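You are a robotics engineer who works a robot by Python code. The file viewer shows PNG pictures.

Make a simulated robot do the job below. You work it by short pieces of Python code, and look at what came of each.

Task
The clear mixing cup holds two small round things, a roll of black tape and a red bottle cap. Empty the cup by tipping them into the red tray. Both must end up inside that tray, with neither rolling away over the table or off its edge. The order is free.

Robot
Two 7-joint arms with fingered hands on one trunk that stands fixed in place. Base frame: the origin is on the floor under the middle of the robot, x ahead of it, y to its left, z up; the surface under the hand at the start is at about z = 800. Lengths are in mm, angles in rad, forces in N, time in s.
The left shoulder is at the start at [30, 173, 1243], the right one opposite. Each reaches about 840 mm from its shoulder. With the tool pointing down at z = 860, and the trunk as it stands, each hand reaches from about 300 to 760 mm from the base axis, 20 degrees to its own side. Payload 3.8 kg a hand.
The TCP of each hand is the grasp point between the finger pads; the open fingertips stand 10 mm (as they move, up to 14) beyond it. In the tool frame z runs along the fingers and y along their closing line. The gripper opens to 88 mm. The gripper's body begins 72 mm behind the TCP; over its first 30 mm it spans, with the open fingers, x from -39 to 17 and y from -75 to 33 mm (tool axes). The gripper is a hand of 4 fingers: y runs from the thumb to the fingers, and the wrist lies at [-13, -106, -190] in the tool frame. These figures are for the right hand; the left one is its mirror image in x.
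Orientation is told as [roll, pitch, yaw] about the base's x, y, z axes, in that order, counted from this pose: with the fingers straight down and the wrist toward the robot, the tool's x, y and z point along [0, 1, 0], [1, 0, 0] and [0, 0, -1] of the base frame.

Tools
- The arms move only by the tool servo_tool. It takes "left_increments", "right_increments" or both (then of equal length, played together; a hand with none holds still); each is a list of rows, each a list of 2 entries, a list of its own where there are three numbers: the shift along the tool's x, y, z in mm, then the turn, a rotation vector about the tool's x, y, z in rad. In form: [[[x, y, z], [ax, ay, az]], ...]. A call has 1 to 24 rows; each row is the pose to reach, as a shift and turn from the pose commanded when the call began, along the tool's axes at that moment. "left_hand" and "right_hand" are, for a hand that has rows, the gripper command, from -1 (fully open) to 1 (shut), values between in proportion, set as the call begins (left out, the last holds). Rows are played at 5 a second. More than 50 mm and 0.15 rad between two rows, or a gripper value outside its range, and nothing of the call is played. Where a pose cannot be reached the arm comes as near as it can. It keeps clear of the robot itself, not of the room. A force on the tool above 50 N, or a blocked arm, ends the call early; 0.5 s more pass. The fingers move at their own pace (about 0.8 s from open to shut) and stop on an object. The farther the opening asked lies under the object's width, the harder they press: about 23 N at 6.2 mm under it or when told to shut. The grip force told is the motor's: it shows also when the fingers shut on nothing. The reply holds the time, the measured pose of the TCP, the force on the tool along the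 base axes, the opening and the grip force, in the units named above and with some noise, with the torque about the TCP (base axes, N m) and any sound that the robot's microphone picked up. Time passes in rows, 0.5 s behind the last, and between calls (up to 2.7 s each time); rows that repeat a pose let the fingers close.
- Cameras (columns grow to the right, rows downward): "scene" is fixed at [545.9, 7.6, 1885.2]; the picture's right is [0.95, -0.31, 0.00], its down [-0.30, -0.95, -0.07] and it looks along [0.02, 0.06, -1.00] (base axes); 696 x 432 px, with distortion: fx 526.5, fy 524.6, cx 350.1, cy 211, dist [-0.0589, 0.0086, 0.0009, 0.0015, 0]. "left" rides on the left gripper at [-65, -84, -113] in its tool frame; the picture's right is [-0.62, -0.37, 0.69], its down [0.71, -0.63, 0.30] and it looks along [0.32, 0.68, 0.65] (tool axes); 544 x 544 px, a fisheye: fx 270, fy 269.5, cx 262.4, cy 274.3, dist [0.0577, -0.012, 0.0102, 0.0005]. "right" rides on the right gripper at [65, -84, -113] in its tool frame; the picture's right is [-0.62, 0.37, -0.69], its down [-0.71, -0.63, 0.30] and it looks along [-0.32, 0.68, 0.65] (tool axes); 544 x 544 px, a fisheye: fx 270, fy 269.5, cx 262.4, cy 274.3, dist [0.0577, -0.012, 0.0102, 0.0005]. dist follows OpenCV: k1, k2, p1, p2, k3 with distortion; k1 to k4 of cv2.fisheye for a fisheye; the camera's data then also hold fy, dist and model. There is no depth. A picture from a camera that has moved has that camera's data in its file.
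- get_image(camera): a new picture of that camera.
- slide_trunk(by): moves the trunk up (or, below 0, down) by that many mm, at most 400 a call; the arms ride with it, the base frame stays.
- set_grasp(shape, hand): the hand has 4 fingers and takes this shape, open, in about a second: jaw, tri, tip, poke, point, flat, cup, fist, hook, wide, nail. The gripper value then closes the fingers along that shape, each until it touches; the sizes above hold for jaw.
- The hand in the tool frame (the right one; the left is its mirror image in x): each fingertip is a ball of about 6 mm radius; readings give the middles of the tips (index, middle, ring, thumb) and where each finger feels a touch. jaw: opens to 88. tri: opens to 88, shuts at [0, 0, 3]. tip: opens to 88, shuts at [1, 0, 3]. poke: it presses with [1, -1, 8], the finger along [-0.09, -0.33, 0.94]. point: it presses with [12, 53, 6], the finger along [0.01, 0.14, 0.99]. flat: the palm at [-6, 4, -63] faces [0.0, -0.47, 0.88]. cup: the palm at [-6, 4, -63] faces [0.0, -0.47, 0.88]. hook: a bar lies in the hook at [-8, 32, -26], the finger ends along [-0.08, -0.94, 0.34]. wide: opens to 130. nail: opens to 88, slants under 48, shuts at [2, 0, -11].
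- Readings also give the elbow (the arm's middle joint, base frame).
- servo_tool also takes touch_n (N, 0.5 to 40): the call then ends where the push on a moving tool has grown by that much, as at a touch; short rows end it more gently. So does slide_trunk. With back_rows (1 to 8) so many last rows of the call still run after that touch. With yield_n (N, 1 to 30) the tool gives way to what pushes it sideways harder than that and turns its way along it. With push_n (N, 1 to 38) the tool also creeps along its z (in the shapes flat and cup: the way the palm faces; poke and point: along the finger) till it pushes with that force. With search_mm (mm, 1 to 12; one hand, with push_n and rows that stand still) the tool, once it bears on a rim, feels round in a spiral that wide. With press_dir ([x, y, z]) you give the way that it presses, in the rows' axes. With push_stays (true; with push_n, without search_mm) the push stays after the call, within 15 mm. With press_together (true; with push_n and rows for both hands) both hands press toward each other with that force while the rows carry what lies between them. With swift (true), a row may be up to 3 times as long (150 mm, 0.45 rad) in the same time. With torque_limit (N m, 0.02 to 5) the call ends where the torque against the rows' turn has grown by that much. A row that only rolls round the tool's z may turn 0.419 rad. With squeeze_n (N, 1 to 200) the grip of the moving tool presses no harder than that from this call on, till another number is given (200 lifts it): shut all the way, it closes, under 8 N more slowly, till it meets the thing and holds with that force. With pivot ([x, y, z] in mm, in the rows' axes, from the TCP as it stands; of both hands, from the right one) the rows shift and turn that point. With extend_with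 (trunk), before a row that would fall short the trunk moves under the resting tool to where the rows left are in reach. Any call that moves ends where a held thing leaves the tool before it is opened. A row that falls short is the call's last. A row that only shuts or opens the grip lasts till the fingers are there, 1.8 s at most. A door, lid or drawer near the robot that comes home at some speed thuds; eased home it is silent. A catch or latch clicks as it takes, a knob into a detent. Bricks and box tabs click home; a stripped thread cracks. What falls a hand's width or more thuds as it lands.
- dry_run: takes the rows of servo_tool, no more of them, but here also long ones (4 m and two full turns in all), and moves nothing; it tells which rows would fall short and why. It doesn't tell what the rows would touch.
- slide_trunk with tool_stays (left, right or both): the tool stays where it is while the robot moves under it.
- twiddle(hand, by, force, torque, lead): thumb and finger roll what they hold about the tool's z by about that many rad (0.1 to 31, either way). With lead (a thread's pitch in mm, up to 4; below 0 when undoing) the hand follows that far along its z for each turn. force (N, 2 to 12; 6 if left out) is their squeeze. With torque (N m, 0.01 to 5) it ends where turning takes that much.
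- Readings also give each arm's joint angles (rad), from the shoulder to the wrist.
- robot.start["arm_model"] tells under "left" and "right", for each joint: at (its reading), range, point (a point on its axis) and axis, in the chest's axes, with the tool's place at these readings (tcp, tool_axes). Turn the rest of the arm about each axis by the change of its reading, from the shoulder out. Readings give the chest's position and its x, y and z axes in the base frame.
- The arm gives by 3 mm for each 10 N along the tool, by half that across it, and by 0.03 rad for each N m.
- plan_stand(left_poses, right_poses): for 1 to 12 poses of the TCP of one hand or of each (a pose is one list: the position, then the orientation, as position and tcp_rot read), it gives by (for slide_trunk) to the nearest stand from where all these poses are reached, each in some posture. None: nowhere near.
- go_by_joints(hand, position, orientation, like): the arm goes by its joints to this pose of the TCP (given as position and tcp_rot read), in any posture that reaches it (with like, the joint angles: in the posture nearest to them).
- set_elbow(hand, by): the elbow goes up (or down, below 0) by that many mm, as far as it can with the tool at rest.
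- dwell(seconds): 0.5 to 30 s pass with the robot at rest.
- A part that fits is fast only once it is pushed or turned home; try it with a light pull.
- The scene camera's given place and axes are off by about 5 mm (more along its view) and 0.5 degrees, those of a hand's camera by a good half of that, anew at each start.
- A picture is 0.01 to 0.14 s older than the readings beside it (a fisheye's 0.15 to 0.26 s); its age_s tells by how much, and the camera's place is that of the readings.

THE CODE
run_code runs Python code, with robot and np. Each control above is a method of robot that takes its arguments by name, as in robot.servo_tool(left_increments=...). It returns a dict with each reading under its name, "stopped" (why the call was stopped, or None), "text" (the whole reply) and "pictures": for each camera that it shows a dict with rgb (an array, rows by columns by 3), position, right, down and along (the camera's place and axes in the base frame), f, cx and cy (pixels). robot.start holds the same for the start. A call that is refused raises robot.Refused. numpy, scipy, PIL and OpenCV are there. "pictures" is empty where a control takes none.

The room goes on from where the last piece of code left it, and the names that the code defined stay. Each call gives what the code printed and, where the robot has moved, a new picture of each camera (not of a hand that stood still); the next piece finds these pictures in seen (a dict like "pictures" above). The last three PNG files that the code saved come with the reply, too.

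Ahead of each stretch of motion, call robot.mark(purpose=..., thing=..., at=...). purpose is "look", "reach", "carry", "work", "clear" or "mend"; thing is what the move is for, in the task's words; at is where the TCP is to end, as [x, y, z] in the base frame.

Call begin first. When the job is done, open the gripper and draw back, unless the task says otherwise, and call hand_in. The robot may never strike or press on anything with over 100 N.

Request:
begin()

```text
The code runs in /workdir/runs/start0.
time: 0.0
left_position: [449.0, 311.0, 1197.8]
left_tcp_rot: [0.001, 0.001, 0.0]
left_ft_force: [0.2, 0.2, 0.7]
left_moment: [-0.04, -0.04, -0.01]
left_opening: 87.6
left_grasp_force: 0.1
left_shape: jaw
left_fingertips: [[-5.4, 48.9, 2.6], [9.2, 50.0, 2.6], [22.2, 50.3, 0.4], [-1.1, -50.1, 1.2]]
left_joint angles: [0.068, 0.068, -0.225, 2.075, -0.269, 0.293, -0.178]
left_elbow: [87.0, 291.9, 1537.0]
right_position: [569.8, -169.2, 1193.5]
right_tcp_rot: [-0.001, -0.001, 0.001]
right_ft_force: [0.3, 0.1, -0.6]
right_moment: [0.0, -0.03, 0.0]
right_opening: 87.4
right_grasp_force: 0.1
right_shape: jaw
right_fingertips: [[4.7, 49.7, 2.1], [-9.3, 50.4, 2.8], [-23.5, 49.9, -0.2], [0.5, -49.8, 0.7]]
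right_joint angles: [-0.436, 0.48, -0.452, 1.733, -0.398, 0.353, 0.309]
right_elbow: [198.0, -207.8, 1520.5]
trunk travel left (down, up): [-250.0, 340.0]
chest position: [1.0, 1.6, 1242.1]
chest axes: [[1.0, 0.0, -0.0003], [0.0, 1.0, 0.0], [0.0003, 0.0, 1.0]]
at 0 s; pictures: scene, right, left
```

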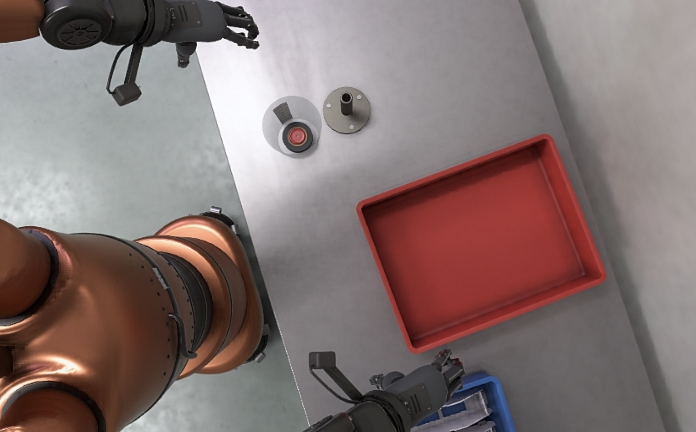

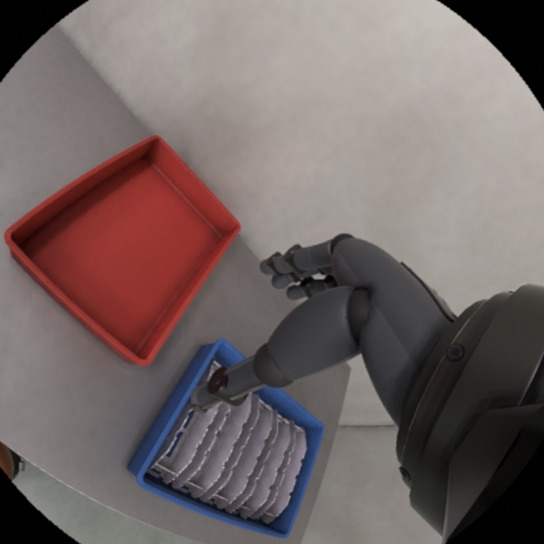

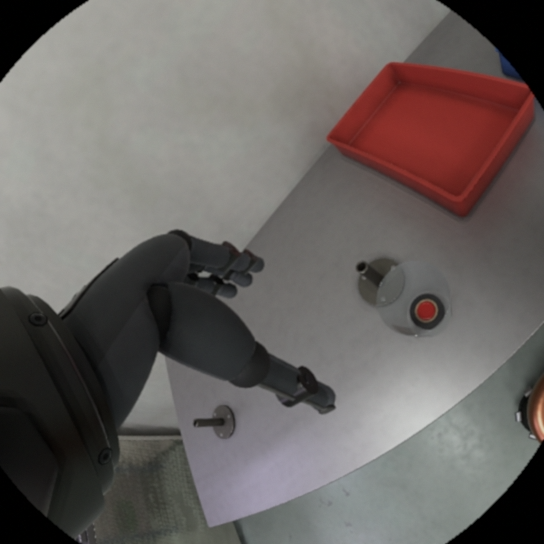

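```python
from PIL import Image
import cv2, json
S=robot.start
print(S.keys())
for k,p in S['pictures'].items():
    print(k,{a:(b if a!='rgb' else b.shape) for a,b in p.items()})
print(S['arm_model'])
def crop(p,box,s,name):
    im=Image.fromarray(p['rgb']).crop(box); im=im.resize((im.width*s,im.height*s),Image.BICUBIC); im.save(name)
crop(S['pictures']['scene'],(240,70,390,180),7,'a.png')
crop(S['pictures']['left'],(340,235,470,355),8,'b.png')
```

```text
dict_keys(['stopped', 'text', 'time', 'left_position', 'left_tcp_rot', 'left_ft_force', 'left_moment', 'left_opening', 'left_grasp_force', 'left_shape', 'left_fingertips', 'left_joint angles', 'left_elbow', 'right_position', 'right_tcp_rot', 'right_ft_force', 'right_moment', 'right_opening', 'right_grasp_force', 'right_shape', 'right_fingertips', 'right_joint angles', 'right_elbow', 'trunk travel left (down, up)', 'chest position', 'chest axes', 'pictures', 'arm_model'])
scene {'position': array([ 545.9,    7.6, 1885.2]), 'right': array([ 0.9522, -0.3055,  0.    ]), 'down': array([-0.3048, -0.95  , -0.0674]), 'along': array([ 0.0206,  0.0642, -0.9977]), 'f': 526.5, 'cx': 350.1, 'cy': 211.0, 'fy': 524.6, 'dist': array([-0.0589,  0.0086,  0.0009,  0.0015,  0.    ]), 'model': 'radial', 'age_s': 0.078, 'rgb': (432, 696, 3)}
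right {'position': array([ 486.3, -104.7, 1306. ]), 'right': array([ 0.368 , -0.6207,  0.6924]), 'down': array([-0.63  , -0.7141, -0.3054]), 'along': array([ 0.684 , -0.3238, -0.6538]), 'f': 270.0, 'cx': 262.4, 'cy': 274.3, 'fy': 269.5, 'dist': array([ 0.0577, -0.012 ,  0.0102,  0.0005]), 'model': 'fisheye', 'age_s': 0.211, 'rgb': (544, 544, 3)}
left {'position': array([ 367.8,  247.3, 1311.3]), 'right': array([-0.3687, -0.6201, -0.6926]), 'down': array([-0.6301,  0.7145, -0.3043]), 'along': array([ 0.6834,  0.3242, -0.6541]), 'f': 270.0, 'cx': 262.4, 'cy': 274.3, 'fy': 269.5, 'dist': array([ 0.0577, -0.012 ,  0.0102,  0.0005]), 'model': 'fisheye', 'age_s': 0.23, 'rgb': (544, 544, 3)}
{'left': {'at': [0.06842, 0.06842, -0.22585, 2.07537, -0.26791, 0.29252, -0.17767], 'range': [[-2.25147, 2.25147], [-1.46608, 2.05949], [-2.56563, 2.56563], [0.03491, 2.56563], [-2.86234, 2.86234], [-2.00713, 2.00713], [-3.00197, 3.00197]], 'point': [[29.7, 119.2, -148.3], [29.7, 173.4, 0.3], [36.3, 206.9, 90.8], [85.5, 293.9, 296.2], [180.4, 313.8, 265.9], [342.9, 324.1, 145.7], [385.1, 324.1, 89.8]], 'axis': [[-0.0002, 0.3429, 0.9394], [-0.0684, 0.9372, -0.3421], [-0.068, -0.3465, -0.9356], [-0.2895, 0.9043, -0.3138], [-0.803, -0.051, 0.5938], [-0.1412, 0.9842, -0.1065], [-0.602, 0.0, 0.7985]], 'slides': [False, False, False, False, False, False, False], 'tcp': [448.9, 311.5, -44.0], 'tool_axes': [[0.0, 1.0, -0.0001], [1.0, 0.0, 0.0002], [0.0002, -0.0001, -1.0]]}, 'right': {'at': [-0.43581, 0.47997, -0.45256, 1.73364, -0.39776, 0.35291, 0.30927], 'range': [[-2.25147, 2.25147], [-1.46608, 2.05949], [-2.56563, 2.56563], [0.03491, 2.56563], [-2.86234, 2.86234], [-2.00713, 2.00713], [-3.00197, 3.00197]], 'point': [[29.7, -119.3, -148.3], [29.7, -173.5, 0.3], [70.2, -185.2, 87.3], [196.8, -209.5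, 275.9], [295.5, -203.3, 252.6], [463.1, -182.0, 141.1], [505.2, -182.1, 85.2]], 'axis': [[0.0002, 0.3429, -0.9394], [-0.4222, 0.8516, 0.3108], [0.4184, -0.1211, 0.9002], [-0.028, 0.9889, 0.146], [0.828, 0.1048, -0.5509], [-0.2427, 0.9526, -0.1837], [0.6022, -0.0004, -0.7983]], 'slides': [False, False, False, False, False, False, False], 'tcp': [569.1, -169.5, -48.6], 'tool_axes': [[0.0003, 1.0, -0.0003], [1.0, -0.0003, 0.0005], [0.0005, -0.0003, -1.0]]}}
at 0 s; pictures: a.png, b.png
```

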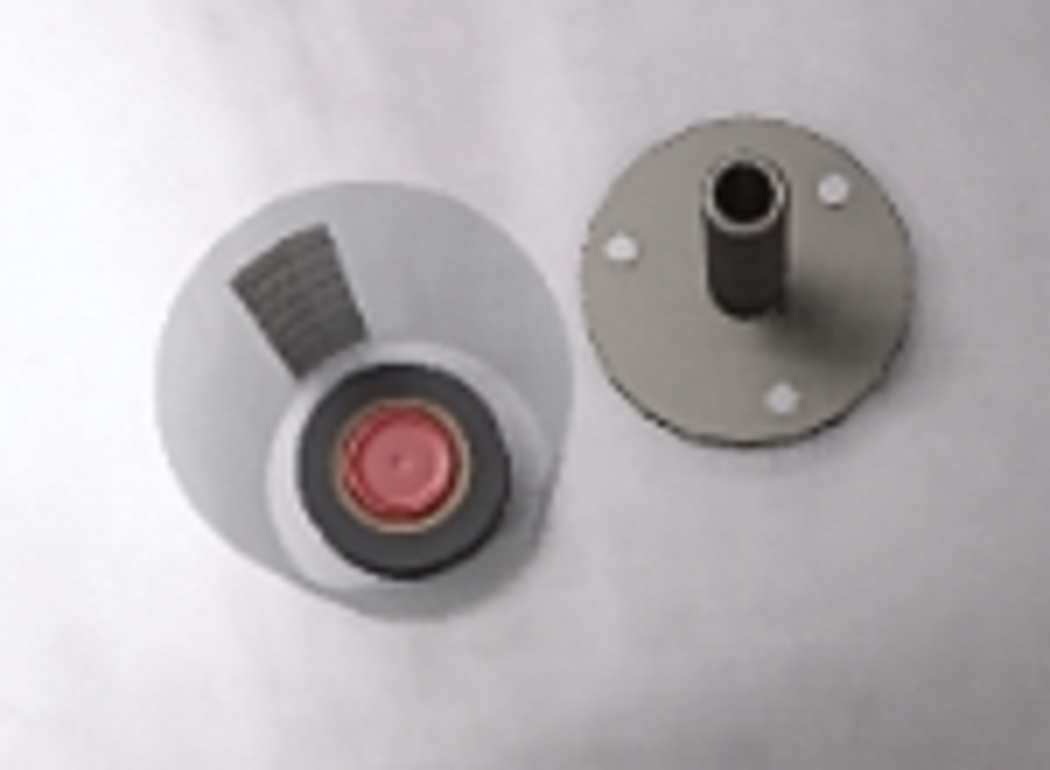

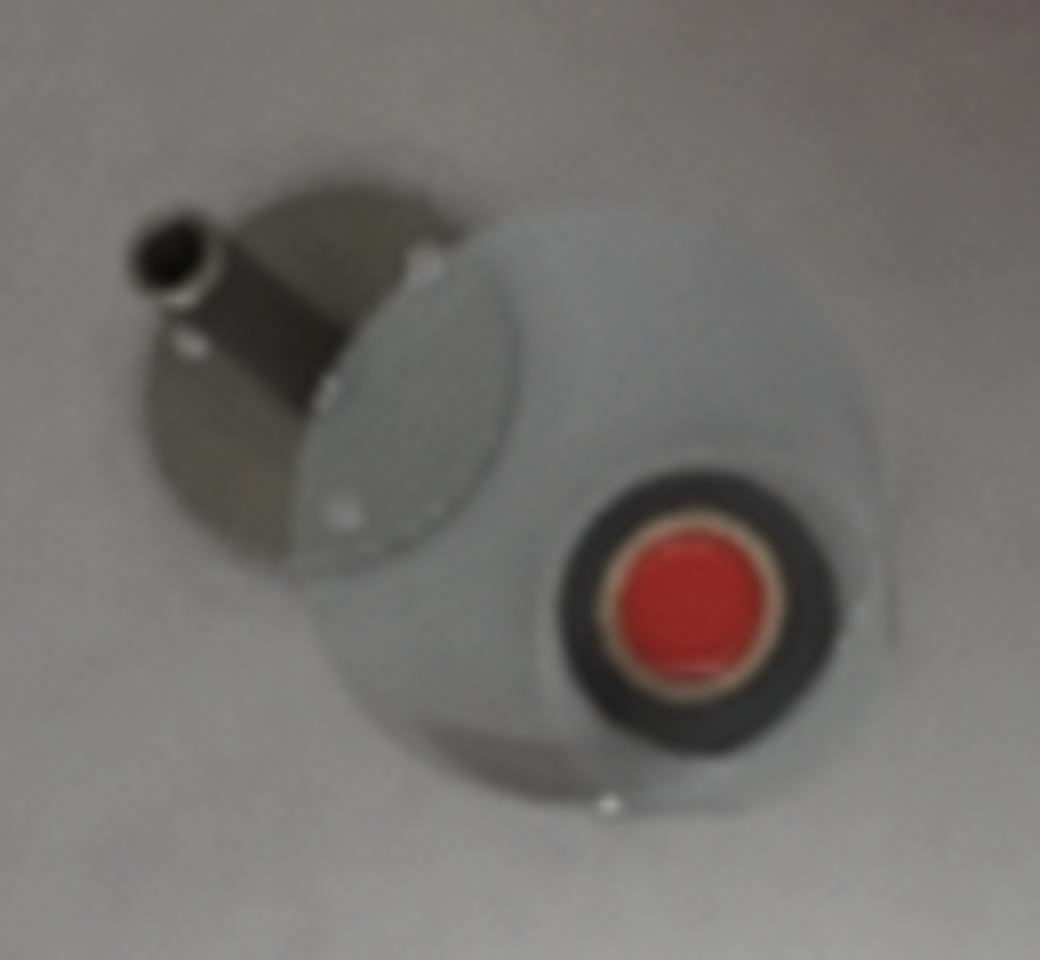

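```python
def Rcam(p): return np.array([p['right'],p['down'],p['along']]).T
def Kof(p): return np.array([[p['f'],0,p['cx']],[0,p['fy'],p['cy']],[0,0,1.]])
def ray(p,u,v):
    pt=np.array([[[u,v]]],float)
    if p['model']=='fisheye': n=cv2.fisheye.undistortPoints(pt,Kof(p),np.array(p['dist'],float))
    else: n=cv2.undistortPoints(pt,Kof(p),np.array(p['dist'],float))
    d=Rcam(p)@np.array([n[0,0,0],n[0,0,1],1]); return d/np.linalg.norm(d)
def onz(p,u,v,z):
    d=ray(p,u,v); o=np.array(p['position']); return o+d*(z-o[2])/d[2]
def proj(p,P):
    P=np.atleast_2d(np.array(P,float)); C=(P-p['position'])@Rcam(p)
    if p['model']=='fisheye':
        r=np.hypot(C[:,0],C[:,1]); th=np.arctan2(r,C[:,2]); k=p['dist']
        td=th*(1+k[0]*th**2+k[1]*th**4+k[2]*th**6+k[3]*th**8)
        return np.c_[p['cx']+p['f']*td*C[:,0]/r,p['cy']+p['fy']*td*C[:,1]/r]
    return cv2.projectPoints(C.reshape(-1,1,3),np.zeros(3),np.zeros(3),Kof(p),np.array(p['dist'],float))[0].reshape(-1,2)
def tri(obs):
    A=np.zeros((3,3));b=np.zeros(3)
    for p,u,v in obs:
        d=ray(p,u,v);M=np.eye(3)-np.outer(d,d);A+=M;b+=M@p['position']
    X=np.linalg.solve(A,b)
    return X.round(1),[ (proj(p,X)[0]-[u,v]).round(1) for p,u,v in obs]
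sc,lf,rt=[S['pictures'][k] for k in('scene','left','right')]
A=lambda x,y:(240+(x+.5)/7-.5,70+(y+.5)/7-.5)
B=lambda x,y:(340+(x+.5)/8-.5,235+(y+.5)/8-.5)
print('cap',tri([(sc,*A(402,463)),(lf,*B(690,605))]))
print('post top',tri([(sc,*A(744,191)),(lf,*B(172,258))]))
for a,b in [((621,247),(345,514)),((832,188),(190,343)),((781,399),(425,265))]:
    print('hole',tri([(sc,*A(*a)),(lf,*B(*b))]))
print('tray',tri([(sc,357,205),(lf,463,215),(rt,5,237)]))
print('tray',tri([(sc,551,134),(lf,328,139),(rt,157,136)]))
print('tray',tri([(sc,606,279),(lf,391,62),(rt,241,228)]))
print('tray',tri([(sc,413,353),(rt,145,366)]))
from scipy.optimize import least_squares
rimS=[A(*x) for x in [(155,390),(365,181),(574,385),(215,243),(513,243),(215,535),(175,478),(560,310)]]
rimL=[B(*x) for x in [(292,520),(610,203),(880,480),(600,806),(465,245),(350,345),(345,675),(440,758),(760,262),(845,365)]]
def circ(c,r,n=720):
    t=np.linspace(0,2*np.pi,n); return np.c_[c[0]+r*np.cos(t),c[1]+r*np.sin(t),np.full(n,c[2])]
def res(x,obs):
    o=[]
    for p,pts in obs:
        for u,v in pts:
            P=onz(p,u,v,x[2]); o.append(np.hypot(P[0]-x[0],P[1]-x[1])-x[3])
    return o
r=least_squares(res,[500,200,900,50],args=([(sc,rimS),(lf,rimL)],));print(r.x,r.fun.round(1))
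botS=[A(*x) for x in [(266,470),(410,340),(300,378),(520,395),(300,565),(550,470)]]
for z in (800,805): 
    r=least_squares(lambda x:res([x[0],x[1],z,x[2]],[(sc,botS)]),[500,200,40]);print(z,r.x,r.fun.round(1))
```

```text
cap (array([510.2, 253.7, 826. ]), [array([-0.4,  1.3]), array([-1.6,  0.2])])
post top (array([624.8, 280.6, 897.8]), [array([-0.1,  1.3]), array([-1.3,  0.5])])
hole (array([591.5, 299.5, 810. ]), [array([-0.1,  1.4]), array([-1.4,  0.5])])
hole (array([657.4, 298.8, 808.6]), [array([-0. ,  0.9]), array([-0.8,  0.3])])
hole (array([622.9, 241.7, 811.2]), [array([-0.2,  1. ]), array([-1. ,  0.3])])
tray (array([581.5,  82.9, 841.1]), [array([-1.4, -0. ]), array([-4.3, -1.9]), array([-1.1,  4. ])])
tray (array([985.9,  96.8, 868.4]), [array([-2.1,  1.1]), array([-1.5,  0.8]), array([1.7, 0.6])])
tray (array([ 993.1, -205.6,  874.5]), [array([-1.5,  1.4]), array([-0.9,  1. ]), array([ 1.3, -0.3])])
tray (array([ 598.4, -225.3,  857.9]), [array([-0. , -0.2]), array([0.1, 0.1])])
[510.98193807 253.37210423 923.24569672  55.46000733] [ 0.7  3.3 -0.   3.   1.5 -1.2 -0.5  1.1 -1.3  0.8  1.4  0.6 -1.1 -1.1
 -3.1 -3.3 -0.5 -0.2]
800 [510.99537172 258.41760661  42.18878957] [-0.2 -1.1  1.5 -0.5 -0.5  0.9]
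805 [511.15619389 257.26197655  41.9944075 ] [-0.2 -1.1  1.4 -0.5 -0.5  0.9]
at 0 s; pictures: none, as the robot has not moved
```

```python
from scipy.spatial.transform import Rotation as Rot, Slerp
def redcont(p):
    a=p['rgb'].astype(float); m=((a[...,0]>1.7*a[...,1])&(a[...,0]>1.7*a[...,2])&(a[...,0]>35)).astype(np.uint8)
    cs,_=cv2.findContours(m,cv2.RETR_EXTERNAL,cv2.CHAIN_APPROX_NONE)
    return cs
out=[]
for p,seed in((sc,(480,240)),(lf,(440,130)),(rt,(130,240))):
    c=[c for c in redcont(p) if cv2.pointPolygonTest(c,seed,False)>0][0][:,0,:]
    for z in (860,870,880):
        P=np.array([onz(p,u,v,z)[:2] for u,v in c],np.float32)
        print(z,np.round(np.hstack(cv2.minAreaRect(P)),1))
crop(sc,(340,120,620,370),4,'a.png'); crop(sc,(20,0,280,120),4,'b.png')
for u,v in[(200,70),(250,230),(300,400)]: print('edge',onz(sc,u,v,800).round())
R0=np.array([[0,1,0],[1,0,0],[0,0,-1.]]).T
def Rof(rpy): return Rot.from_euler('xyz',rpy).as_matrix()@R0
def rpyof(R): return Rot.from_matrix(R@R0.T).as_euler('xyz')
def side(yaw,pitch):
    yaw,pitch=np.radians([yaw,pitch])
    z=np.array([np.cos(yaw)*np.cos(pitch),np.sin(yaw)*np.cos(pitch),-np.sin(pitch)]); y=np.array([-np.sin(yaw),np.cos(yaw),0])
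    return np.array([np.cross(y,z),y,z]).T
def rows(cur,poses):
    p0,Rc=cur
    return [[(Rc.T@(p-p0)).tolist(),Rot.from_matrix(Rc.T@R).as_rotvec().tolist()] for p,R in poses]
cur=(np.array(S['left_position']),Rof(S['left_tcp_rot']))
def tilt(Rup,pourdir,th):
    a=np.radians(pourdir); ax=np.array([-np.sin(a),np.cos(a),0])
    return Rot.from_rotvec(ax*np.radians(th)).as_matrix()@Rup
for yaw in(-25,-40):
    Rg=side(yaw,12); G=np.array([512,253,868.])
    poses=[(G-Rg[:,2]*110+[0,0,30],Rg),(G,Rg),(G+[0,0,100],Rg)]
    Ru=side(-62,12)
    poses+=[(np.array([620,90,980.]),tilt(Ru,-97,20)),(np.array([710,30,940.]),tilt(Ru,-97,80)),(np.array([710,-10,925.]),tilt(Ru,-97,135))]
    print(robot.dry_run(left_increments=rows(cur,poses))['text'])
```

```text
860 [792.7 -62.1 417.3 316.    2.6]
870 [790.3 -61.4 413.2 312.9   2.6]
880 [787.9 -60.8 409.2 309.9   2.6]
860 [792.4 -69.5 449.  347.1   2.9]
870 [783.  -62.5 439.  339.4   2.9]
880 [773.6 -55.4 429.1 331.7   2.9]
860 [792.5 -59.3 429.9 319.4   3.1]
870 [785.7 -60.3 420.2 312.2   3.1]
880 [778.8 -61.3 410.6 305.    3.1]
edge [356. 462. 800.]
edge [359. 103. 800.]
edge [ 353. -259.  800.]
every row is in reach
left fingertips at the last pose, as now bent (base frame): [[749.0, -36.0, 942.0], [750.0, -28.0, 953.0], [748.0, -21.0, 966.0], [673.0, 16.0, 906.0]]
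every row is in reach
left fingertips at the last pose, as now bent (base frame): [[749.0, -36.0, 942.0], [750.0, -28.0, 953.0], [748.0, -21.0, 966.0], [673.0, 16.0, 906.0]]
at 0 s; pictures: scene, a.png, b.png
```

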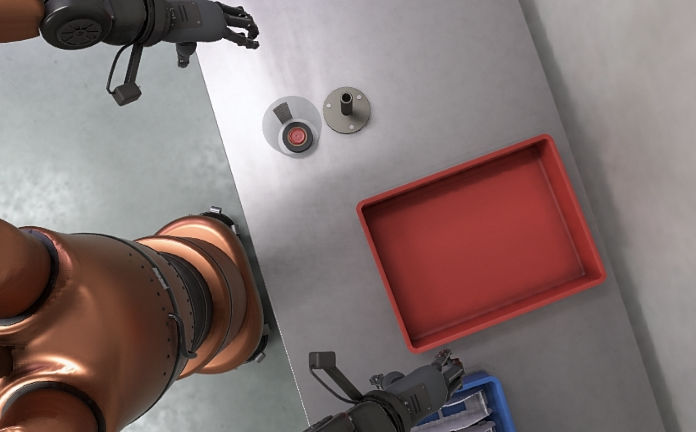

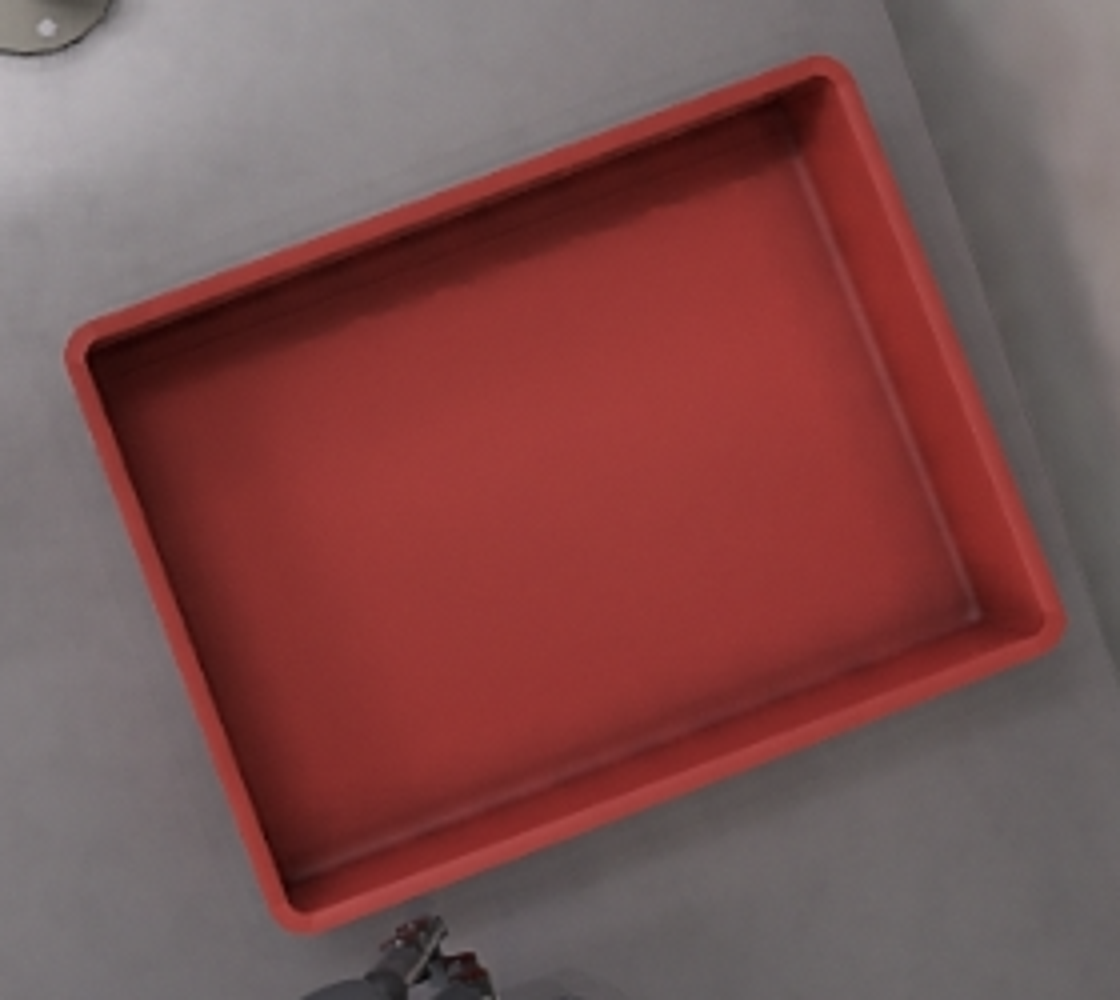

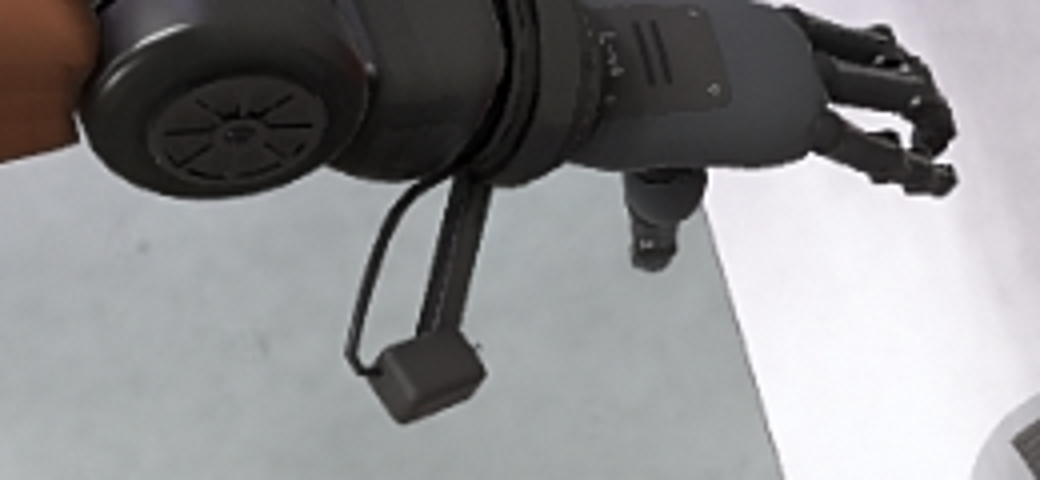

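```python
def ease(n,k=0.25):
    t=(np.arange(n)+.5)/n; v=np.minimum(1,np.minimum(t,1-t)/k); s=np.cumsum(v); return s/s[-1]
def path(a,b,n,ctrl=None):
    sl=Slerp([0,1],Rot.from_matrix([a[1],b[1]])); c=(a[0]+b[0])/2 if ctrl is None else np.array(ctrl,float)
    return [((1-s)**2*a[0]+2*s*(1-s)*c+s*s*b[0],sl(min(s,1)).as_matrix()) for s in ease(n)]
def steps(cur,ps):
    q=[cur]+ps
    return max(np.linalg.norm(q[i+1][0]-q[i][0]) for i in range(len(ps))),max(Rot.from_matrix(q[i][1].T@q[i+1][1]).magnitude() for i in range(len(ps)))
def go(ps,**kw):
    global cur,last
    last=robot.servo_tool(left_increments=rows(cur,ps),**kw)
    cur=ps[-1] if not last['stopped'] else (np.array(last['left_position']),Rof(last['left_tcp_rot']))
    print('\n'.join(l for l in last['text'].split('\n') if not l.startswith('right_')))
    print('stopped',last['stopped'],'aim',ps[-1][0].round(1),rpyof(ps[-1][1]).round(3))
    return last
Rg=side(-35,14); G=np.array([511,253,868.])
pre=(G-Rg[:,2]*105+[0,0,12],Rg)
ps=path(cur,pre,19,ctrl=[415,325,1010])
print(steps(cur,ps),pre[0])
d=robot.dry_run(left_increments=rows(cur,ps));print(d['text'])
if 'every row is in reach' in d['text'] and steps(cur,ps)[1]<0.15:
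    robot.mark(purpose='reach',thing='clear mixing cup',at=pre[0].round().tolist())
    robot.set_grasp(shape='wide',hand='left')
    go(ps,left_hand=-1)
```

```text
(np.float64(24.03067509294207), 0.11181467397078439) [427.54392859 311.43657031 905.40179904]
every row is in reach
left fingertips at the last pose, as now bent (base frame): [[459.0, 350.0, 911.0], [457.0, 352.0, 897.0], [452.0, 356.0, 884.0], [400.0, 270.0, 906.0]]
time: 5.4
left_position: [428.2, 311.2, 906.0]
left_tcp_rot: [-1.325, -0.001, 0.957]
left_ft_force: [1.3, 0.3, -0.6]
left_moment: [0.01, 0.04, -0.03]
left_opening: 129.6
left_grasp_force: 0.1
left_shape: wide
left_fingertips: [[-4.7, 71.4, -12.1], [9.2, 70.4, -11.3], [22.8, 70.5, -14.0], [0.2, -71.6, -12.9]]
left_joint angles: [2.087, 2.061, 1.108, 2.026, -0.531, -0.218, -0.586]
left_elbow: [-78.2, 355.3, 1000.1]
left joints allow a turn about the tool's z of: [0.0, -4.189]
trunk travel left (down, up): [-250.0, 340.0]
chest position: [0.9, 1.5, 1242.2]
chest axes: [[1.0, 0.0, -0.0002], [0.0, 1.0, 0.0], [0.0002, 0.0, 1.0]]
stopped None aim [427.5 311.4 905.4] [-1.326  0.     0.96 ]
at 5 s; pictures: scene, left
```

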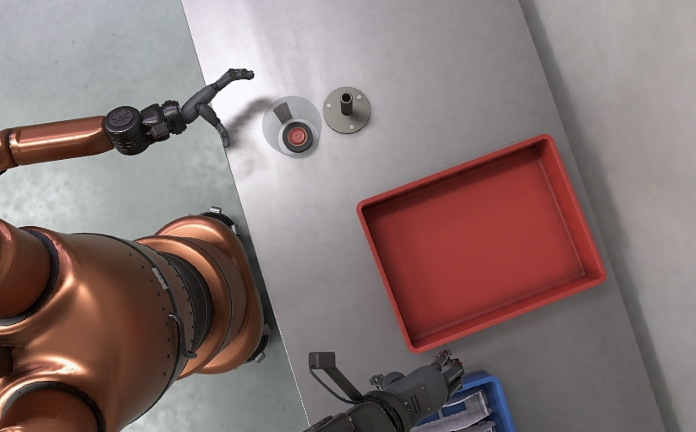

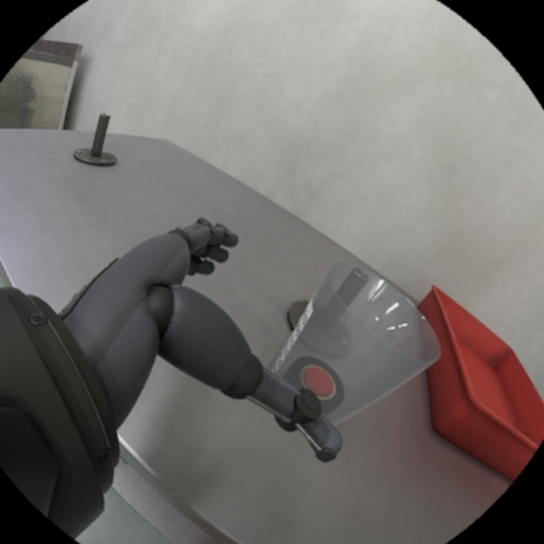

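```python
l2=seen['left'];print({k:v for k,v in l2.items() if k!='rgb'})
def over(p,box,s,curves,name):
    im=np.array(Image.fromarray(p['rgb']).crop(box).resize(((box[2]-box[0])*s,(box[3]-box[1])*s),Image.BICUBIC))
    for c in curves:
        for u,v in proj(p,c): cv2.circle(im,(int((u-box[0]+.5)*s),int((v-box[1]+.5)*s)),1,(0,255,0),-1)
    Image.fromarray(im).save(name)
over(l2,(260,245,460,445),5,[],'a.png')
over(l2,(260,245,460,445),5,[circ([511,253.4,923],55.5,90),circ([511,255,800],42,90),circ([624.8,280.6,898],12,20)],'b.png')
```

```text
{'position': array([303.2, 296.9, 994.5]), 'right': array([ 0.462 , -0.7736,  0.4337]), 'down': array([-0.264 , -0.5867, -0.7656]), 'along': array([ 0.8467,  0.2392, -0.4753]), 'f': 270.0, 'cx': 262.4, 'cy': 274.3, 'fy': 269.5, 'dist': array([ 0.0577, -0.012 ,  0.0102,  0.0005]), 'model': 'fisheye', 'age_s': 0.256}
at 5 s; pictures: a.png, b.png
```

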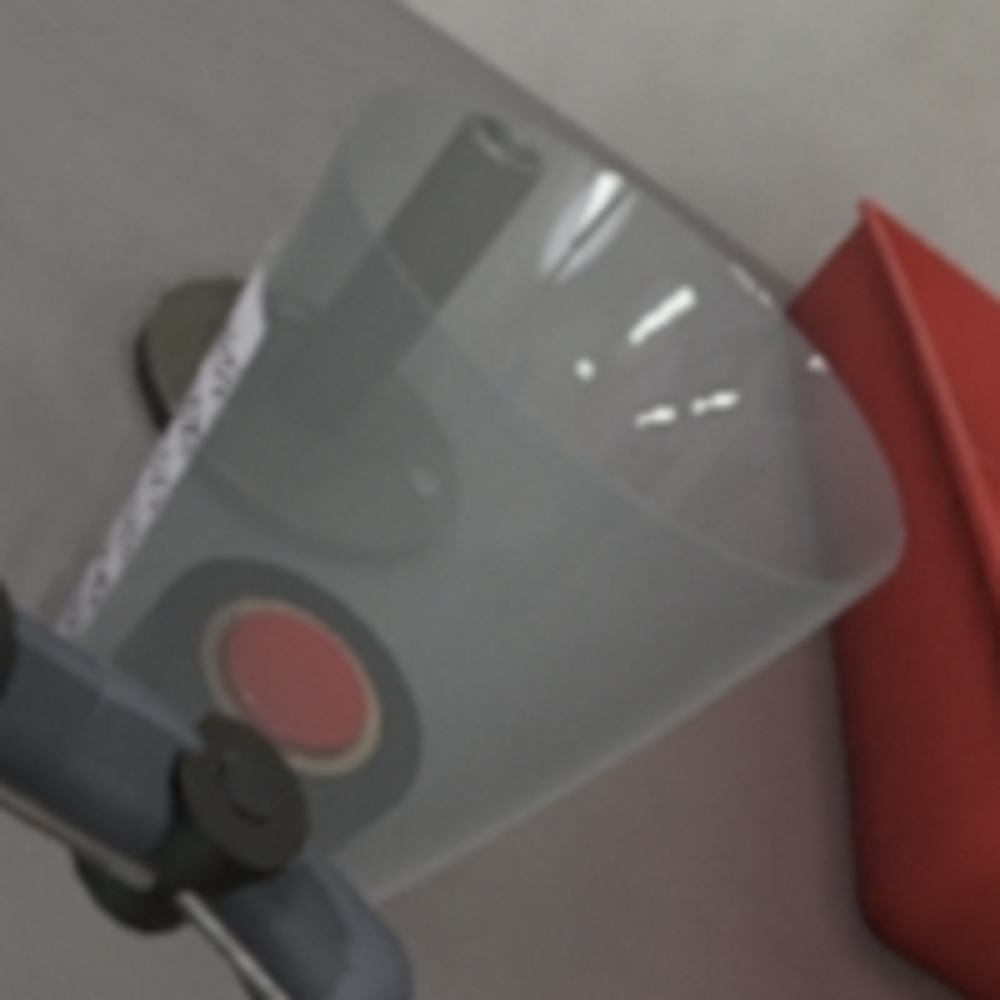

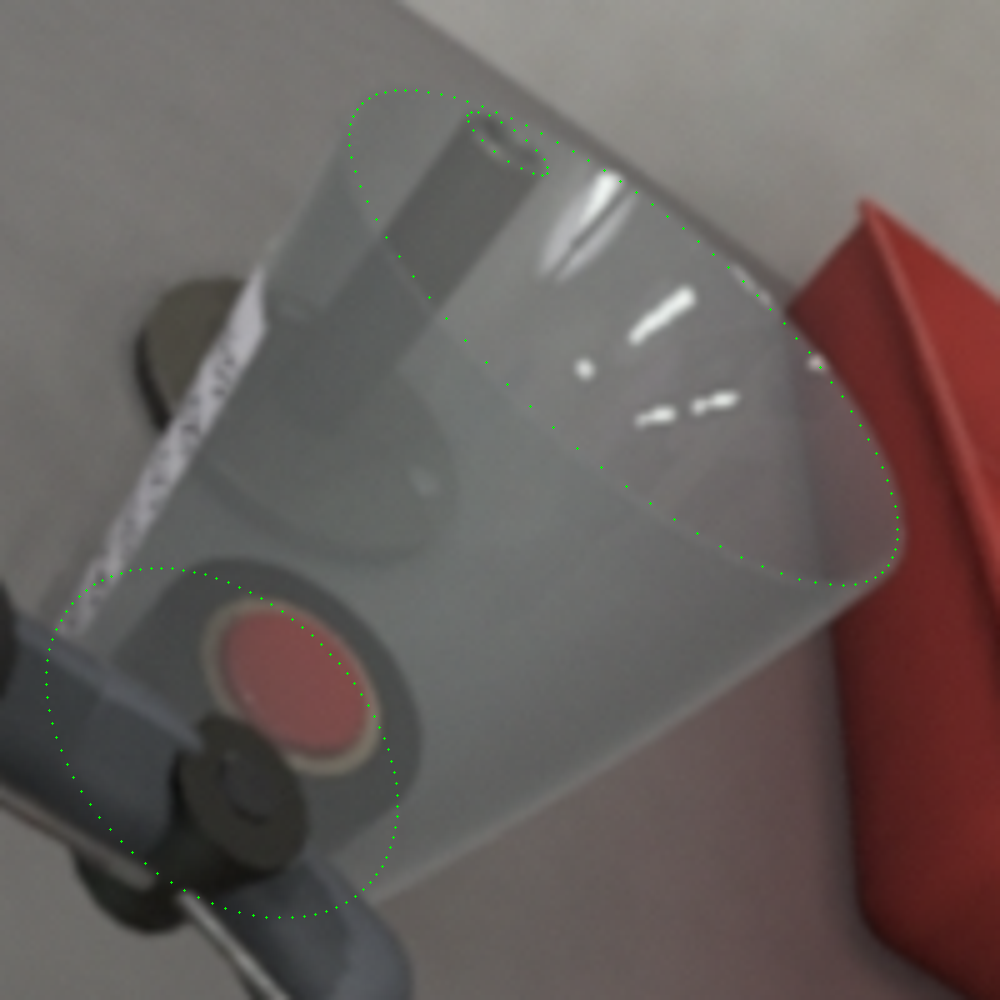

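```python
s2=seen['scene']; pm=np.array(last['left_position']); Rm=Rof(last['left_tcp_rot'])
t=np.linspace(0,2*np.pi,80)
c=pm+(Rm@np.c_[0*t,50*np.cos(t),-5+51*np.sin(t)].T).T
over(s2,(150,50,290,170),7,[c,pm+(Rm@np.array(last['left_fingertips']).T).T],'a.png')
print(steps(cur,path(cur,(G,Rg),8)))
```

```text
(np.float64(18.088242940981843), 2.9775474460876536e-16)
at 5 s; pictures: a.png
```

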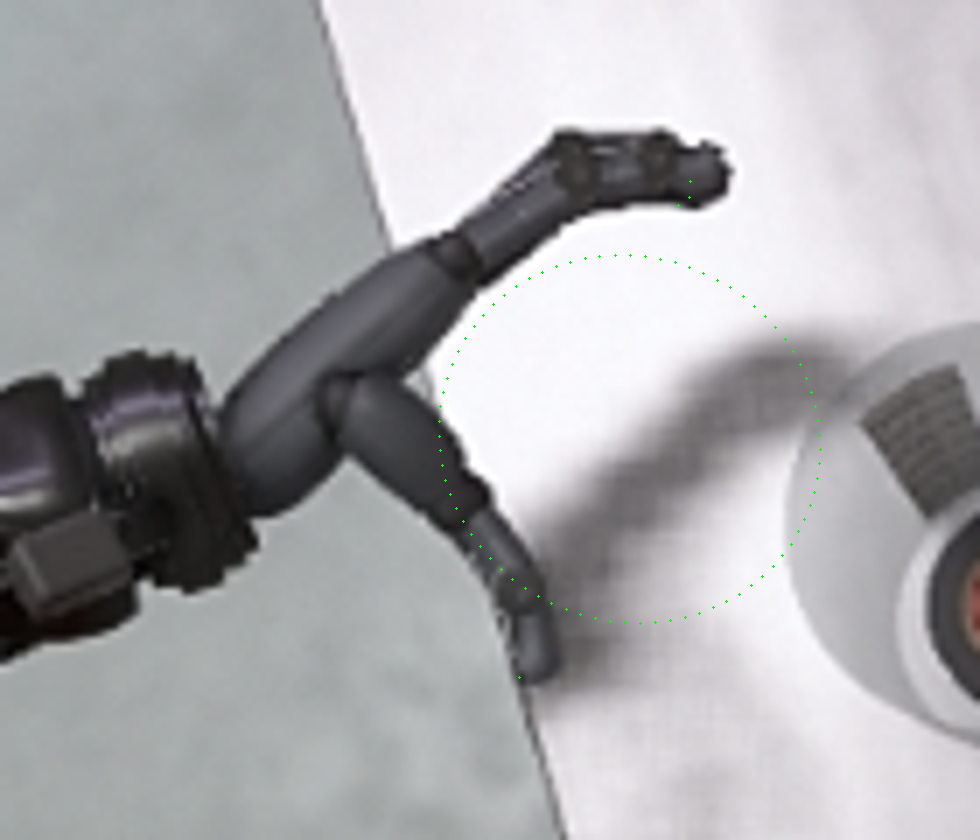

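```python
C0=np.array([511,253.,854]); G=C0-Rg@np.array([0,7.,-5])
robot.mark(purpose='reach',thing='clear mixing cup',at=G.round().tolist())
go(path(cur,(G,Rg),9,ctrl=G-Rg[:,2]*50+Rg[:,1]*4))
go([cur]*3,left_hand=1,squeeze_n=12)
```

```text
time: 7.7
left_position: [511.8, 246.5, 853.7]
left_tcp_rot: [-1.323, 0.001, 0.958]
left_ft_force: [0.1, 0.3, 0.4]
left_moment: [0.0, -0.01, 0.02]
left_opening: 129.6
left_grasp_force: 0.0
left_shape: wide
left_fingertips: [[-4.7, 71.4, -12.1], [9.2, 70.4, -11.3], [22.8, 70.5, -14.0], [0.2, -71.6, -12.9]]
left_joint angles: [1.641, 2.047, 0.995, 1.738, -1.023, -0.525, 0.04]
left_elbow: [38.5, 378.1, 989.5]
left joints allow a turn about the tool's z of: [5.061, -3.84]
trunk travel left (down, up): [-250.0, 340.0]
chest position: [0.9, 1.6, 1242.5]
chest axes: [[1.0, 0.0, -0.0002], [0.0, 1.0, -0.0001], [0.0002, 0.0001, 1.0]]
stopped None aim [511.  244.5 852.8] [-1.326 -0.     0.96 ]
time: 8.8
left_position: [511.8, 246.5, 853.8]
left_tcp_rot: [-1.324, 0.0, 0.956]
left_ft_force: [0.6, -0.4, -0.1]
left_mean force: [-0.29, -0.07, 0.36]
left_moment: [-0.01, 0.01, 0.01]
left_opening: 108.2
left_grasp_force: 0.0
left_shape: wide
left_fingertips: [[-4.7, 59.8, -4.1], [9.0, 56.1, 0.0], [22.2, 55.7, -3.3], [-0.1, -61.3, -5.2]]
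left_joint angles: [1.641, 2.047, 0.995, 1.738, -1.023, -0.525, 0.04]
left_elbow: [38.5, 378.1, 989.5]
left joints allow a turn about the tool's z of: [5.061, -3.84]
trunk travel left (down, up): [-250.0, 340.0]
chest position: [1.0, 1.6, 1242.4]
chest axes: [[1.0, 0.0, -0.0002], [0.0, 1.0, 0.0], [0.0002, 0.0, 1.0]]
stopped None aim [511.  244.5 852.8] [-1.326 -0.     0.96 ]
at 9 s; pictures: scene, left
```

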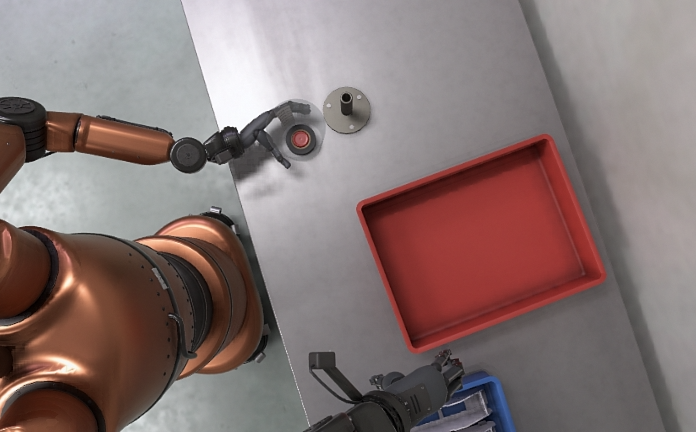

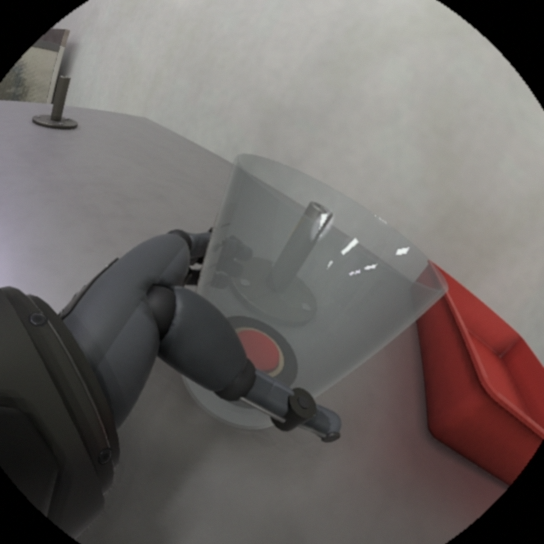

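```python
r=robot.get_image(camera='left');print(r['text'])
l3=r['pictures']['left']; s3=robot.get_image(camera='scene')['pictures']['scene']
over(s3,(215,75,355,195),7,[],'a.png')
over(l3,(160,135,460,445),3,[circ([511,253.4,923],55.5,90)],'b.png')
```

```text
taken
at 9 s; pictures: a.png, b.png
```

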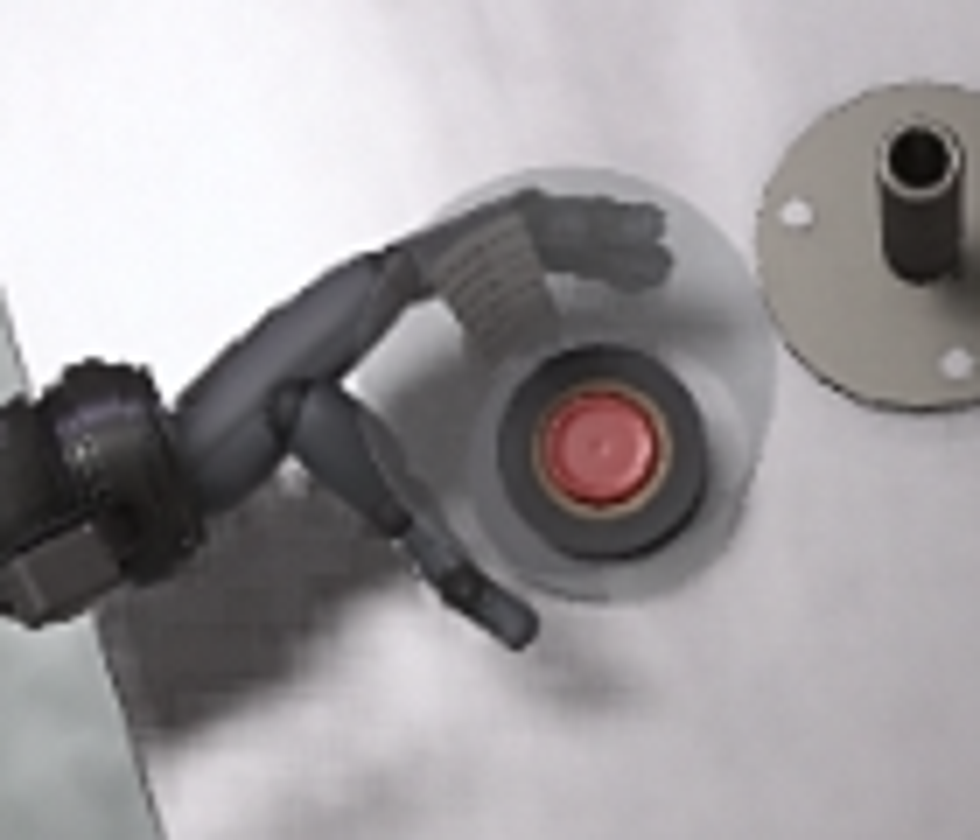

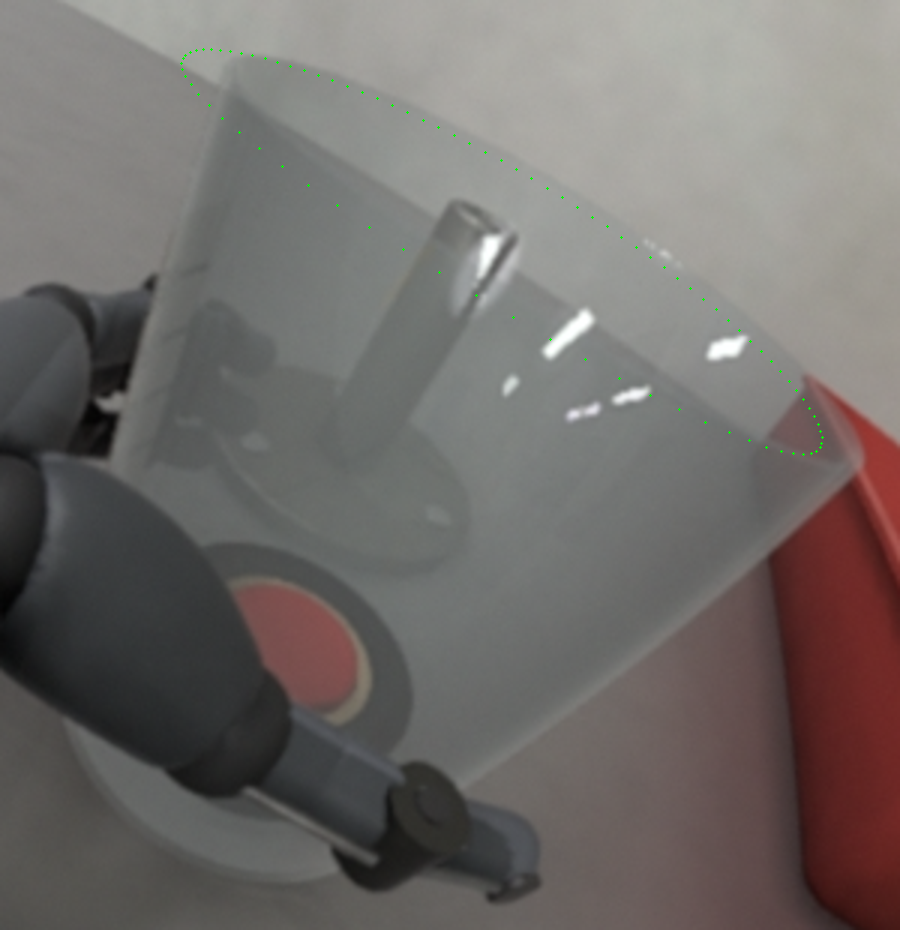

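```python
r=robot.dwell(seconds=0.5);print('\n'.join(l for l in r['text'].split('\n') if not l.startswith('right_')))
l3=robot.get_image(camera='left')['pictures']['left']; s3=robot.get_image(camera='scene')['pictures']['scene']
over(s3,(215,75,355,195),7,[],'a.png')
```

```text
time: 9.5
left_position: [511.8, 246.4, 853.8]
left_tcp_rot: [-1.323, -0.001, 0.958]
left_ft_force: [-0.2, -1.0, 0.2]
left_mean force: [-0.48, -0.3, 0.2]
left_moment: [-0.03, -0.01, 0.0]
left_opening: 97.9
left_grasp_force: 12.1
left_shape: wide
left_fingertips: [[-5.7, 55.5, -1.6], [9.2, 50.9, 2.5], [23.5, 49.9, -0.6], [-0.5, -50.6, -0.2]]
left_touch: [[-7.5, 48.0, -13.9], [9.1, 47.3, 3.3], [23.6, 44.9, -0.5], [-1.3, -45.9, -7.6]]
left_joint angles: [1.642, 2.047, 0.995, 1.738, -1.025, -0.525, 0.04]
left_elbow: [38.5, 378.1, 989.5]
trunk travel left (down, up): [-250.0, 340.0]
chest position: [0.9, 1.5, 1242.4]
chest axes: [[1.0, 0.0, -0.0002], [0.0, 1.0, 0.0], [0.0002, 0.0, 1.0]]
at 10 s; pictures: scene, left, a.png
```

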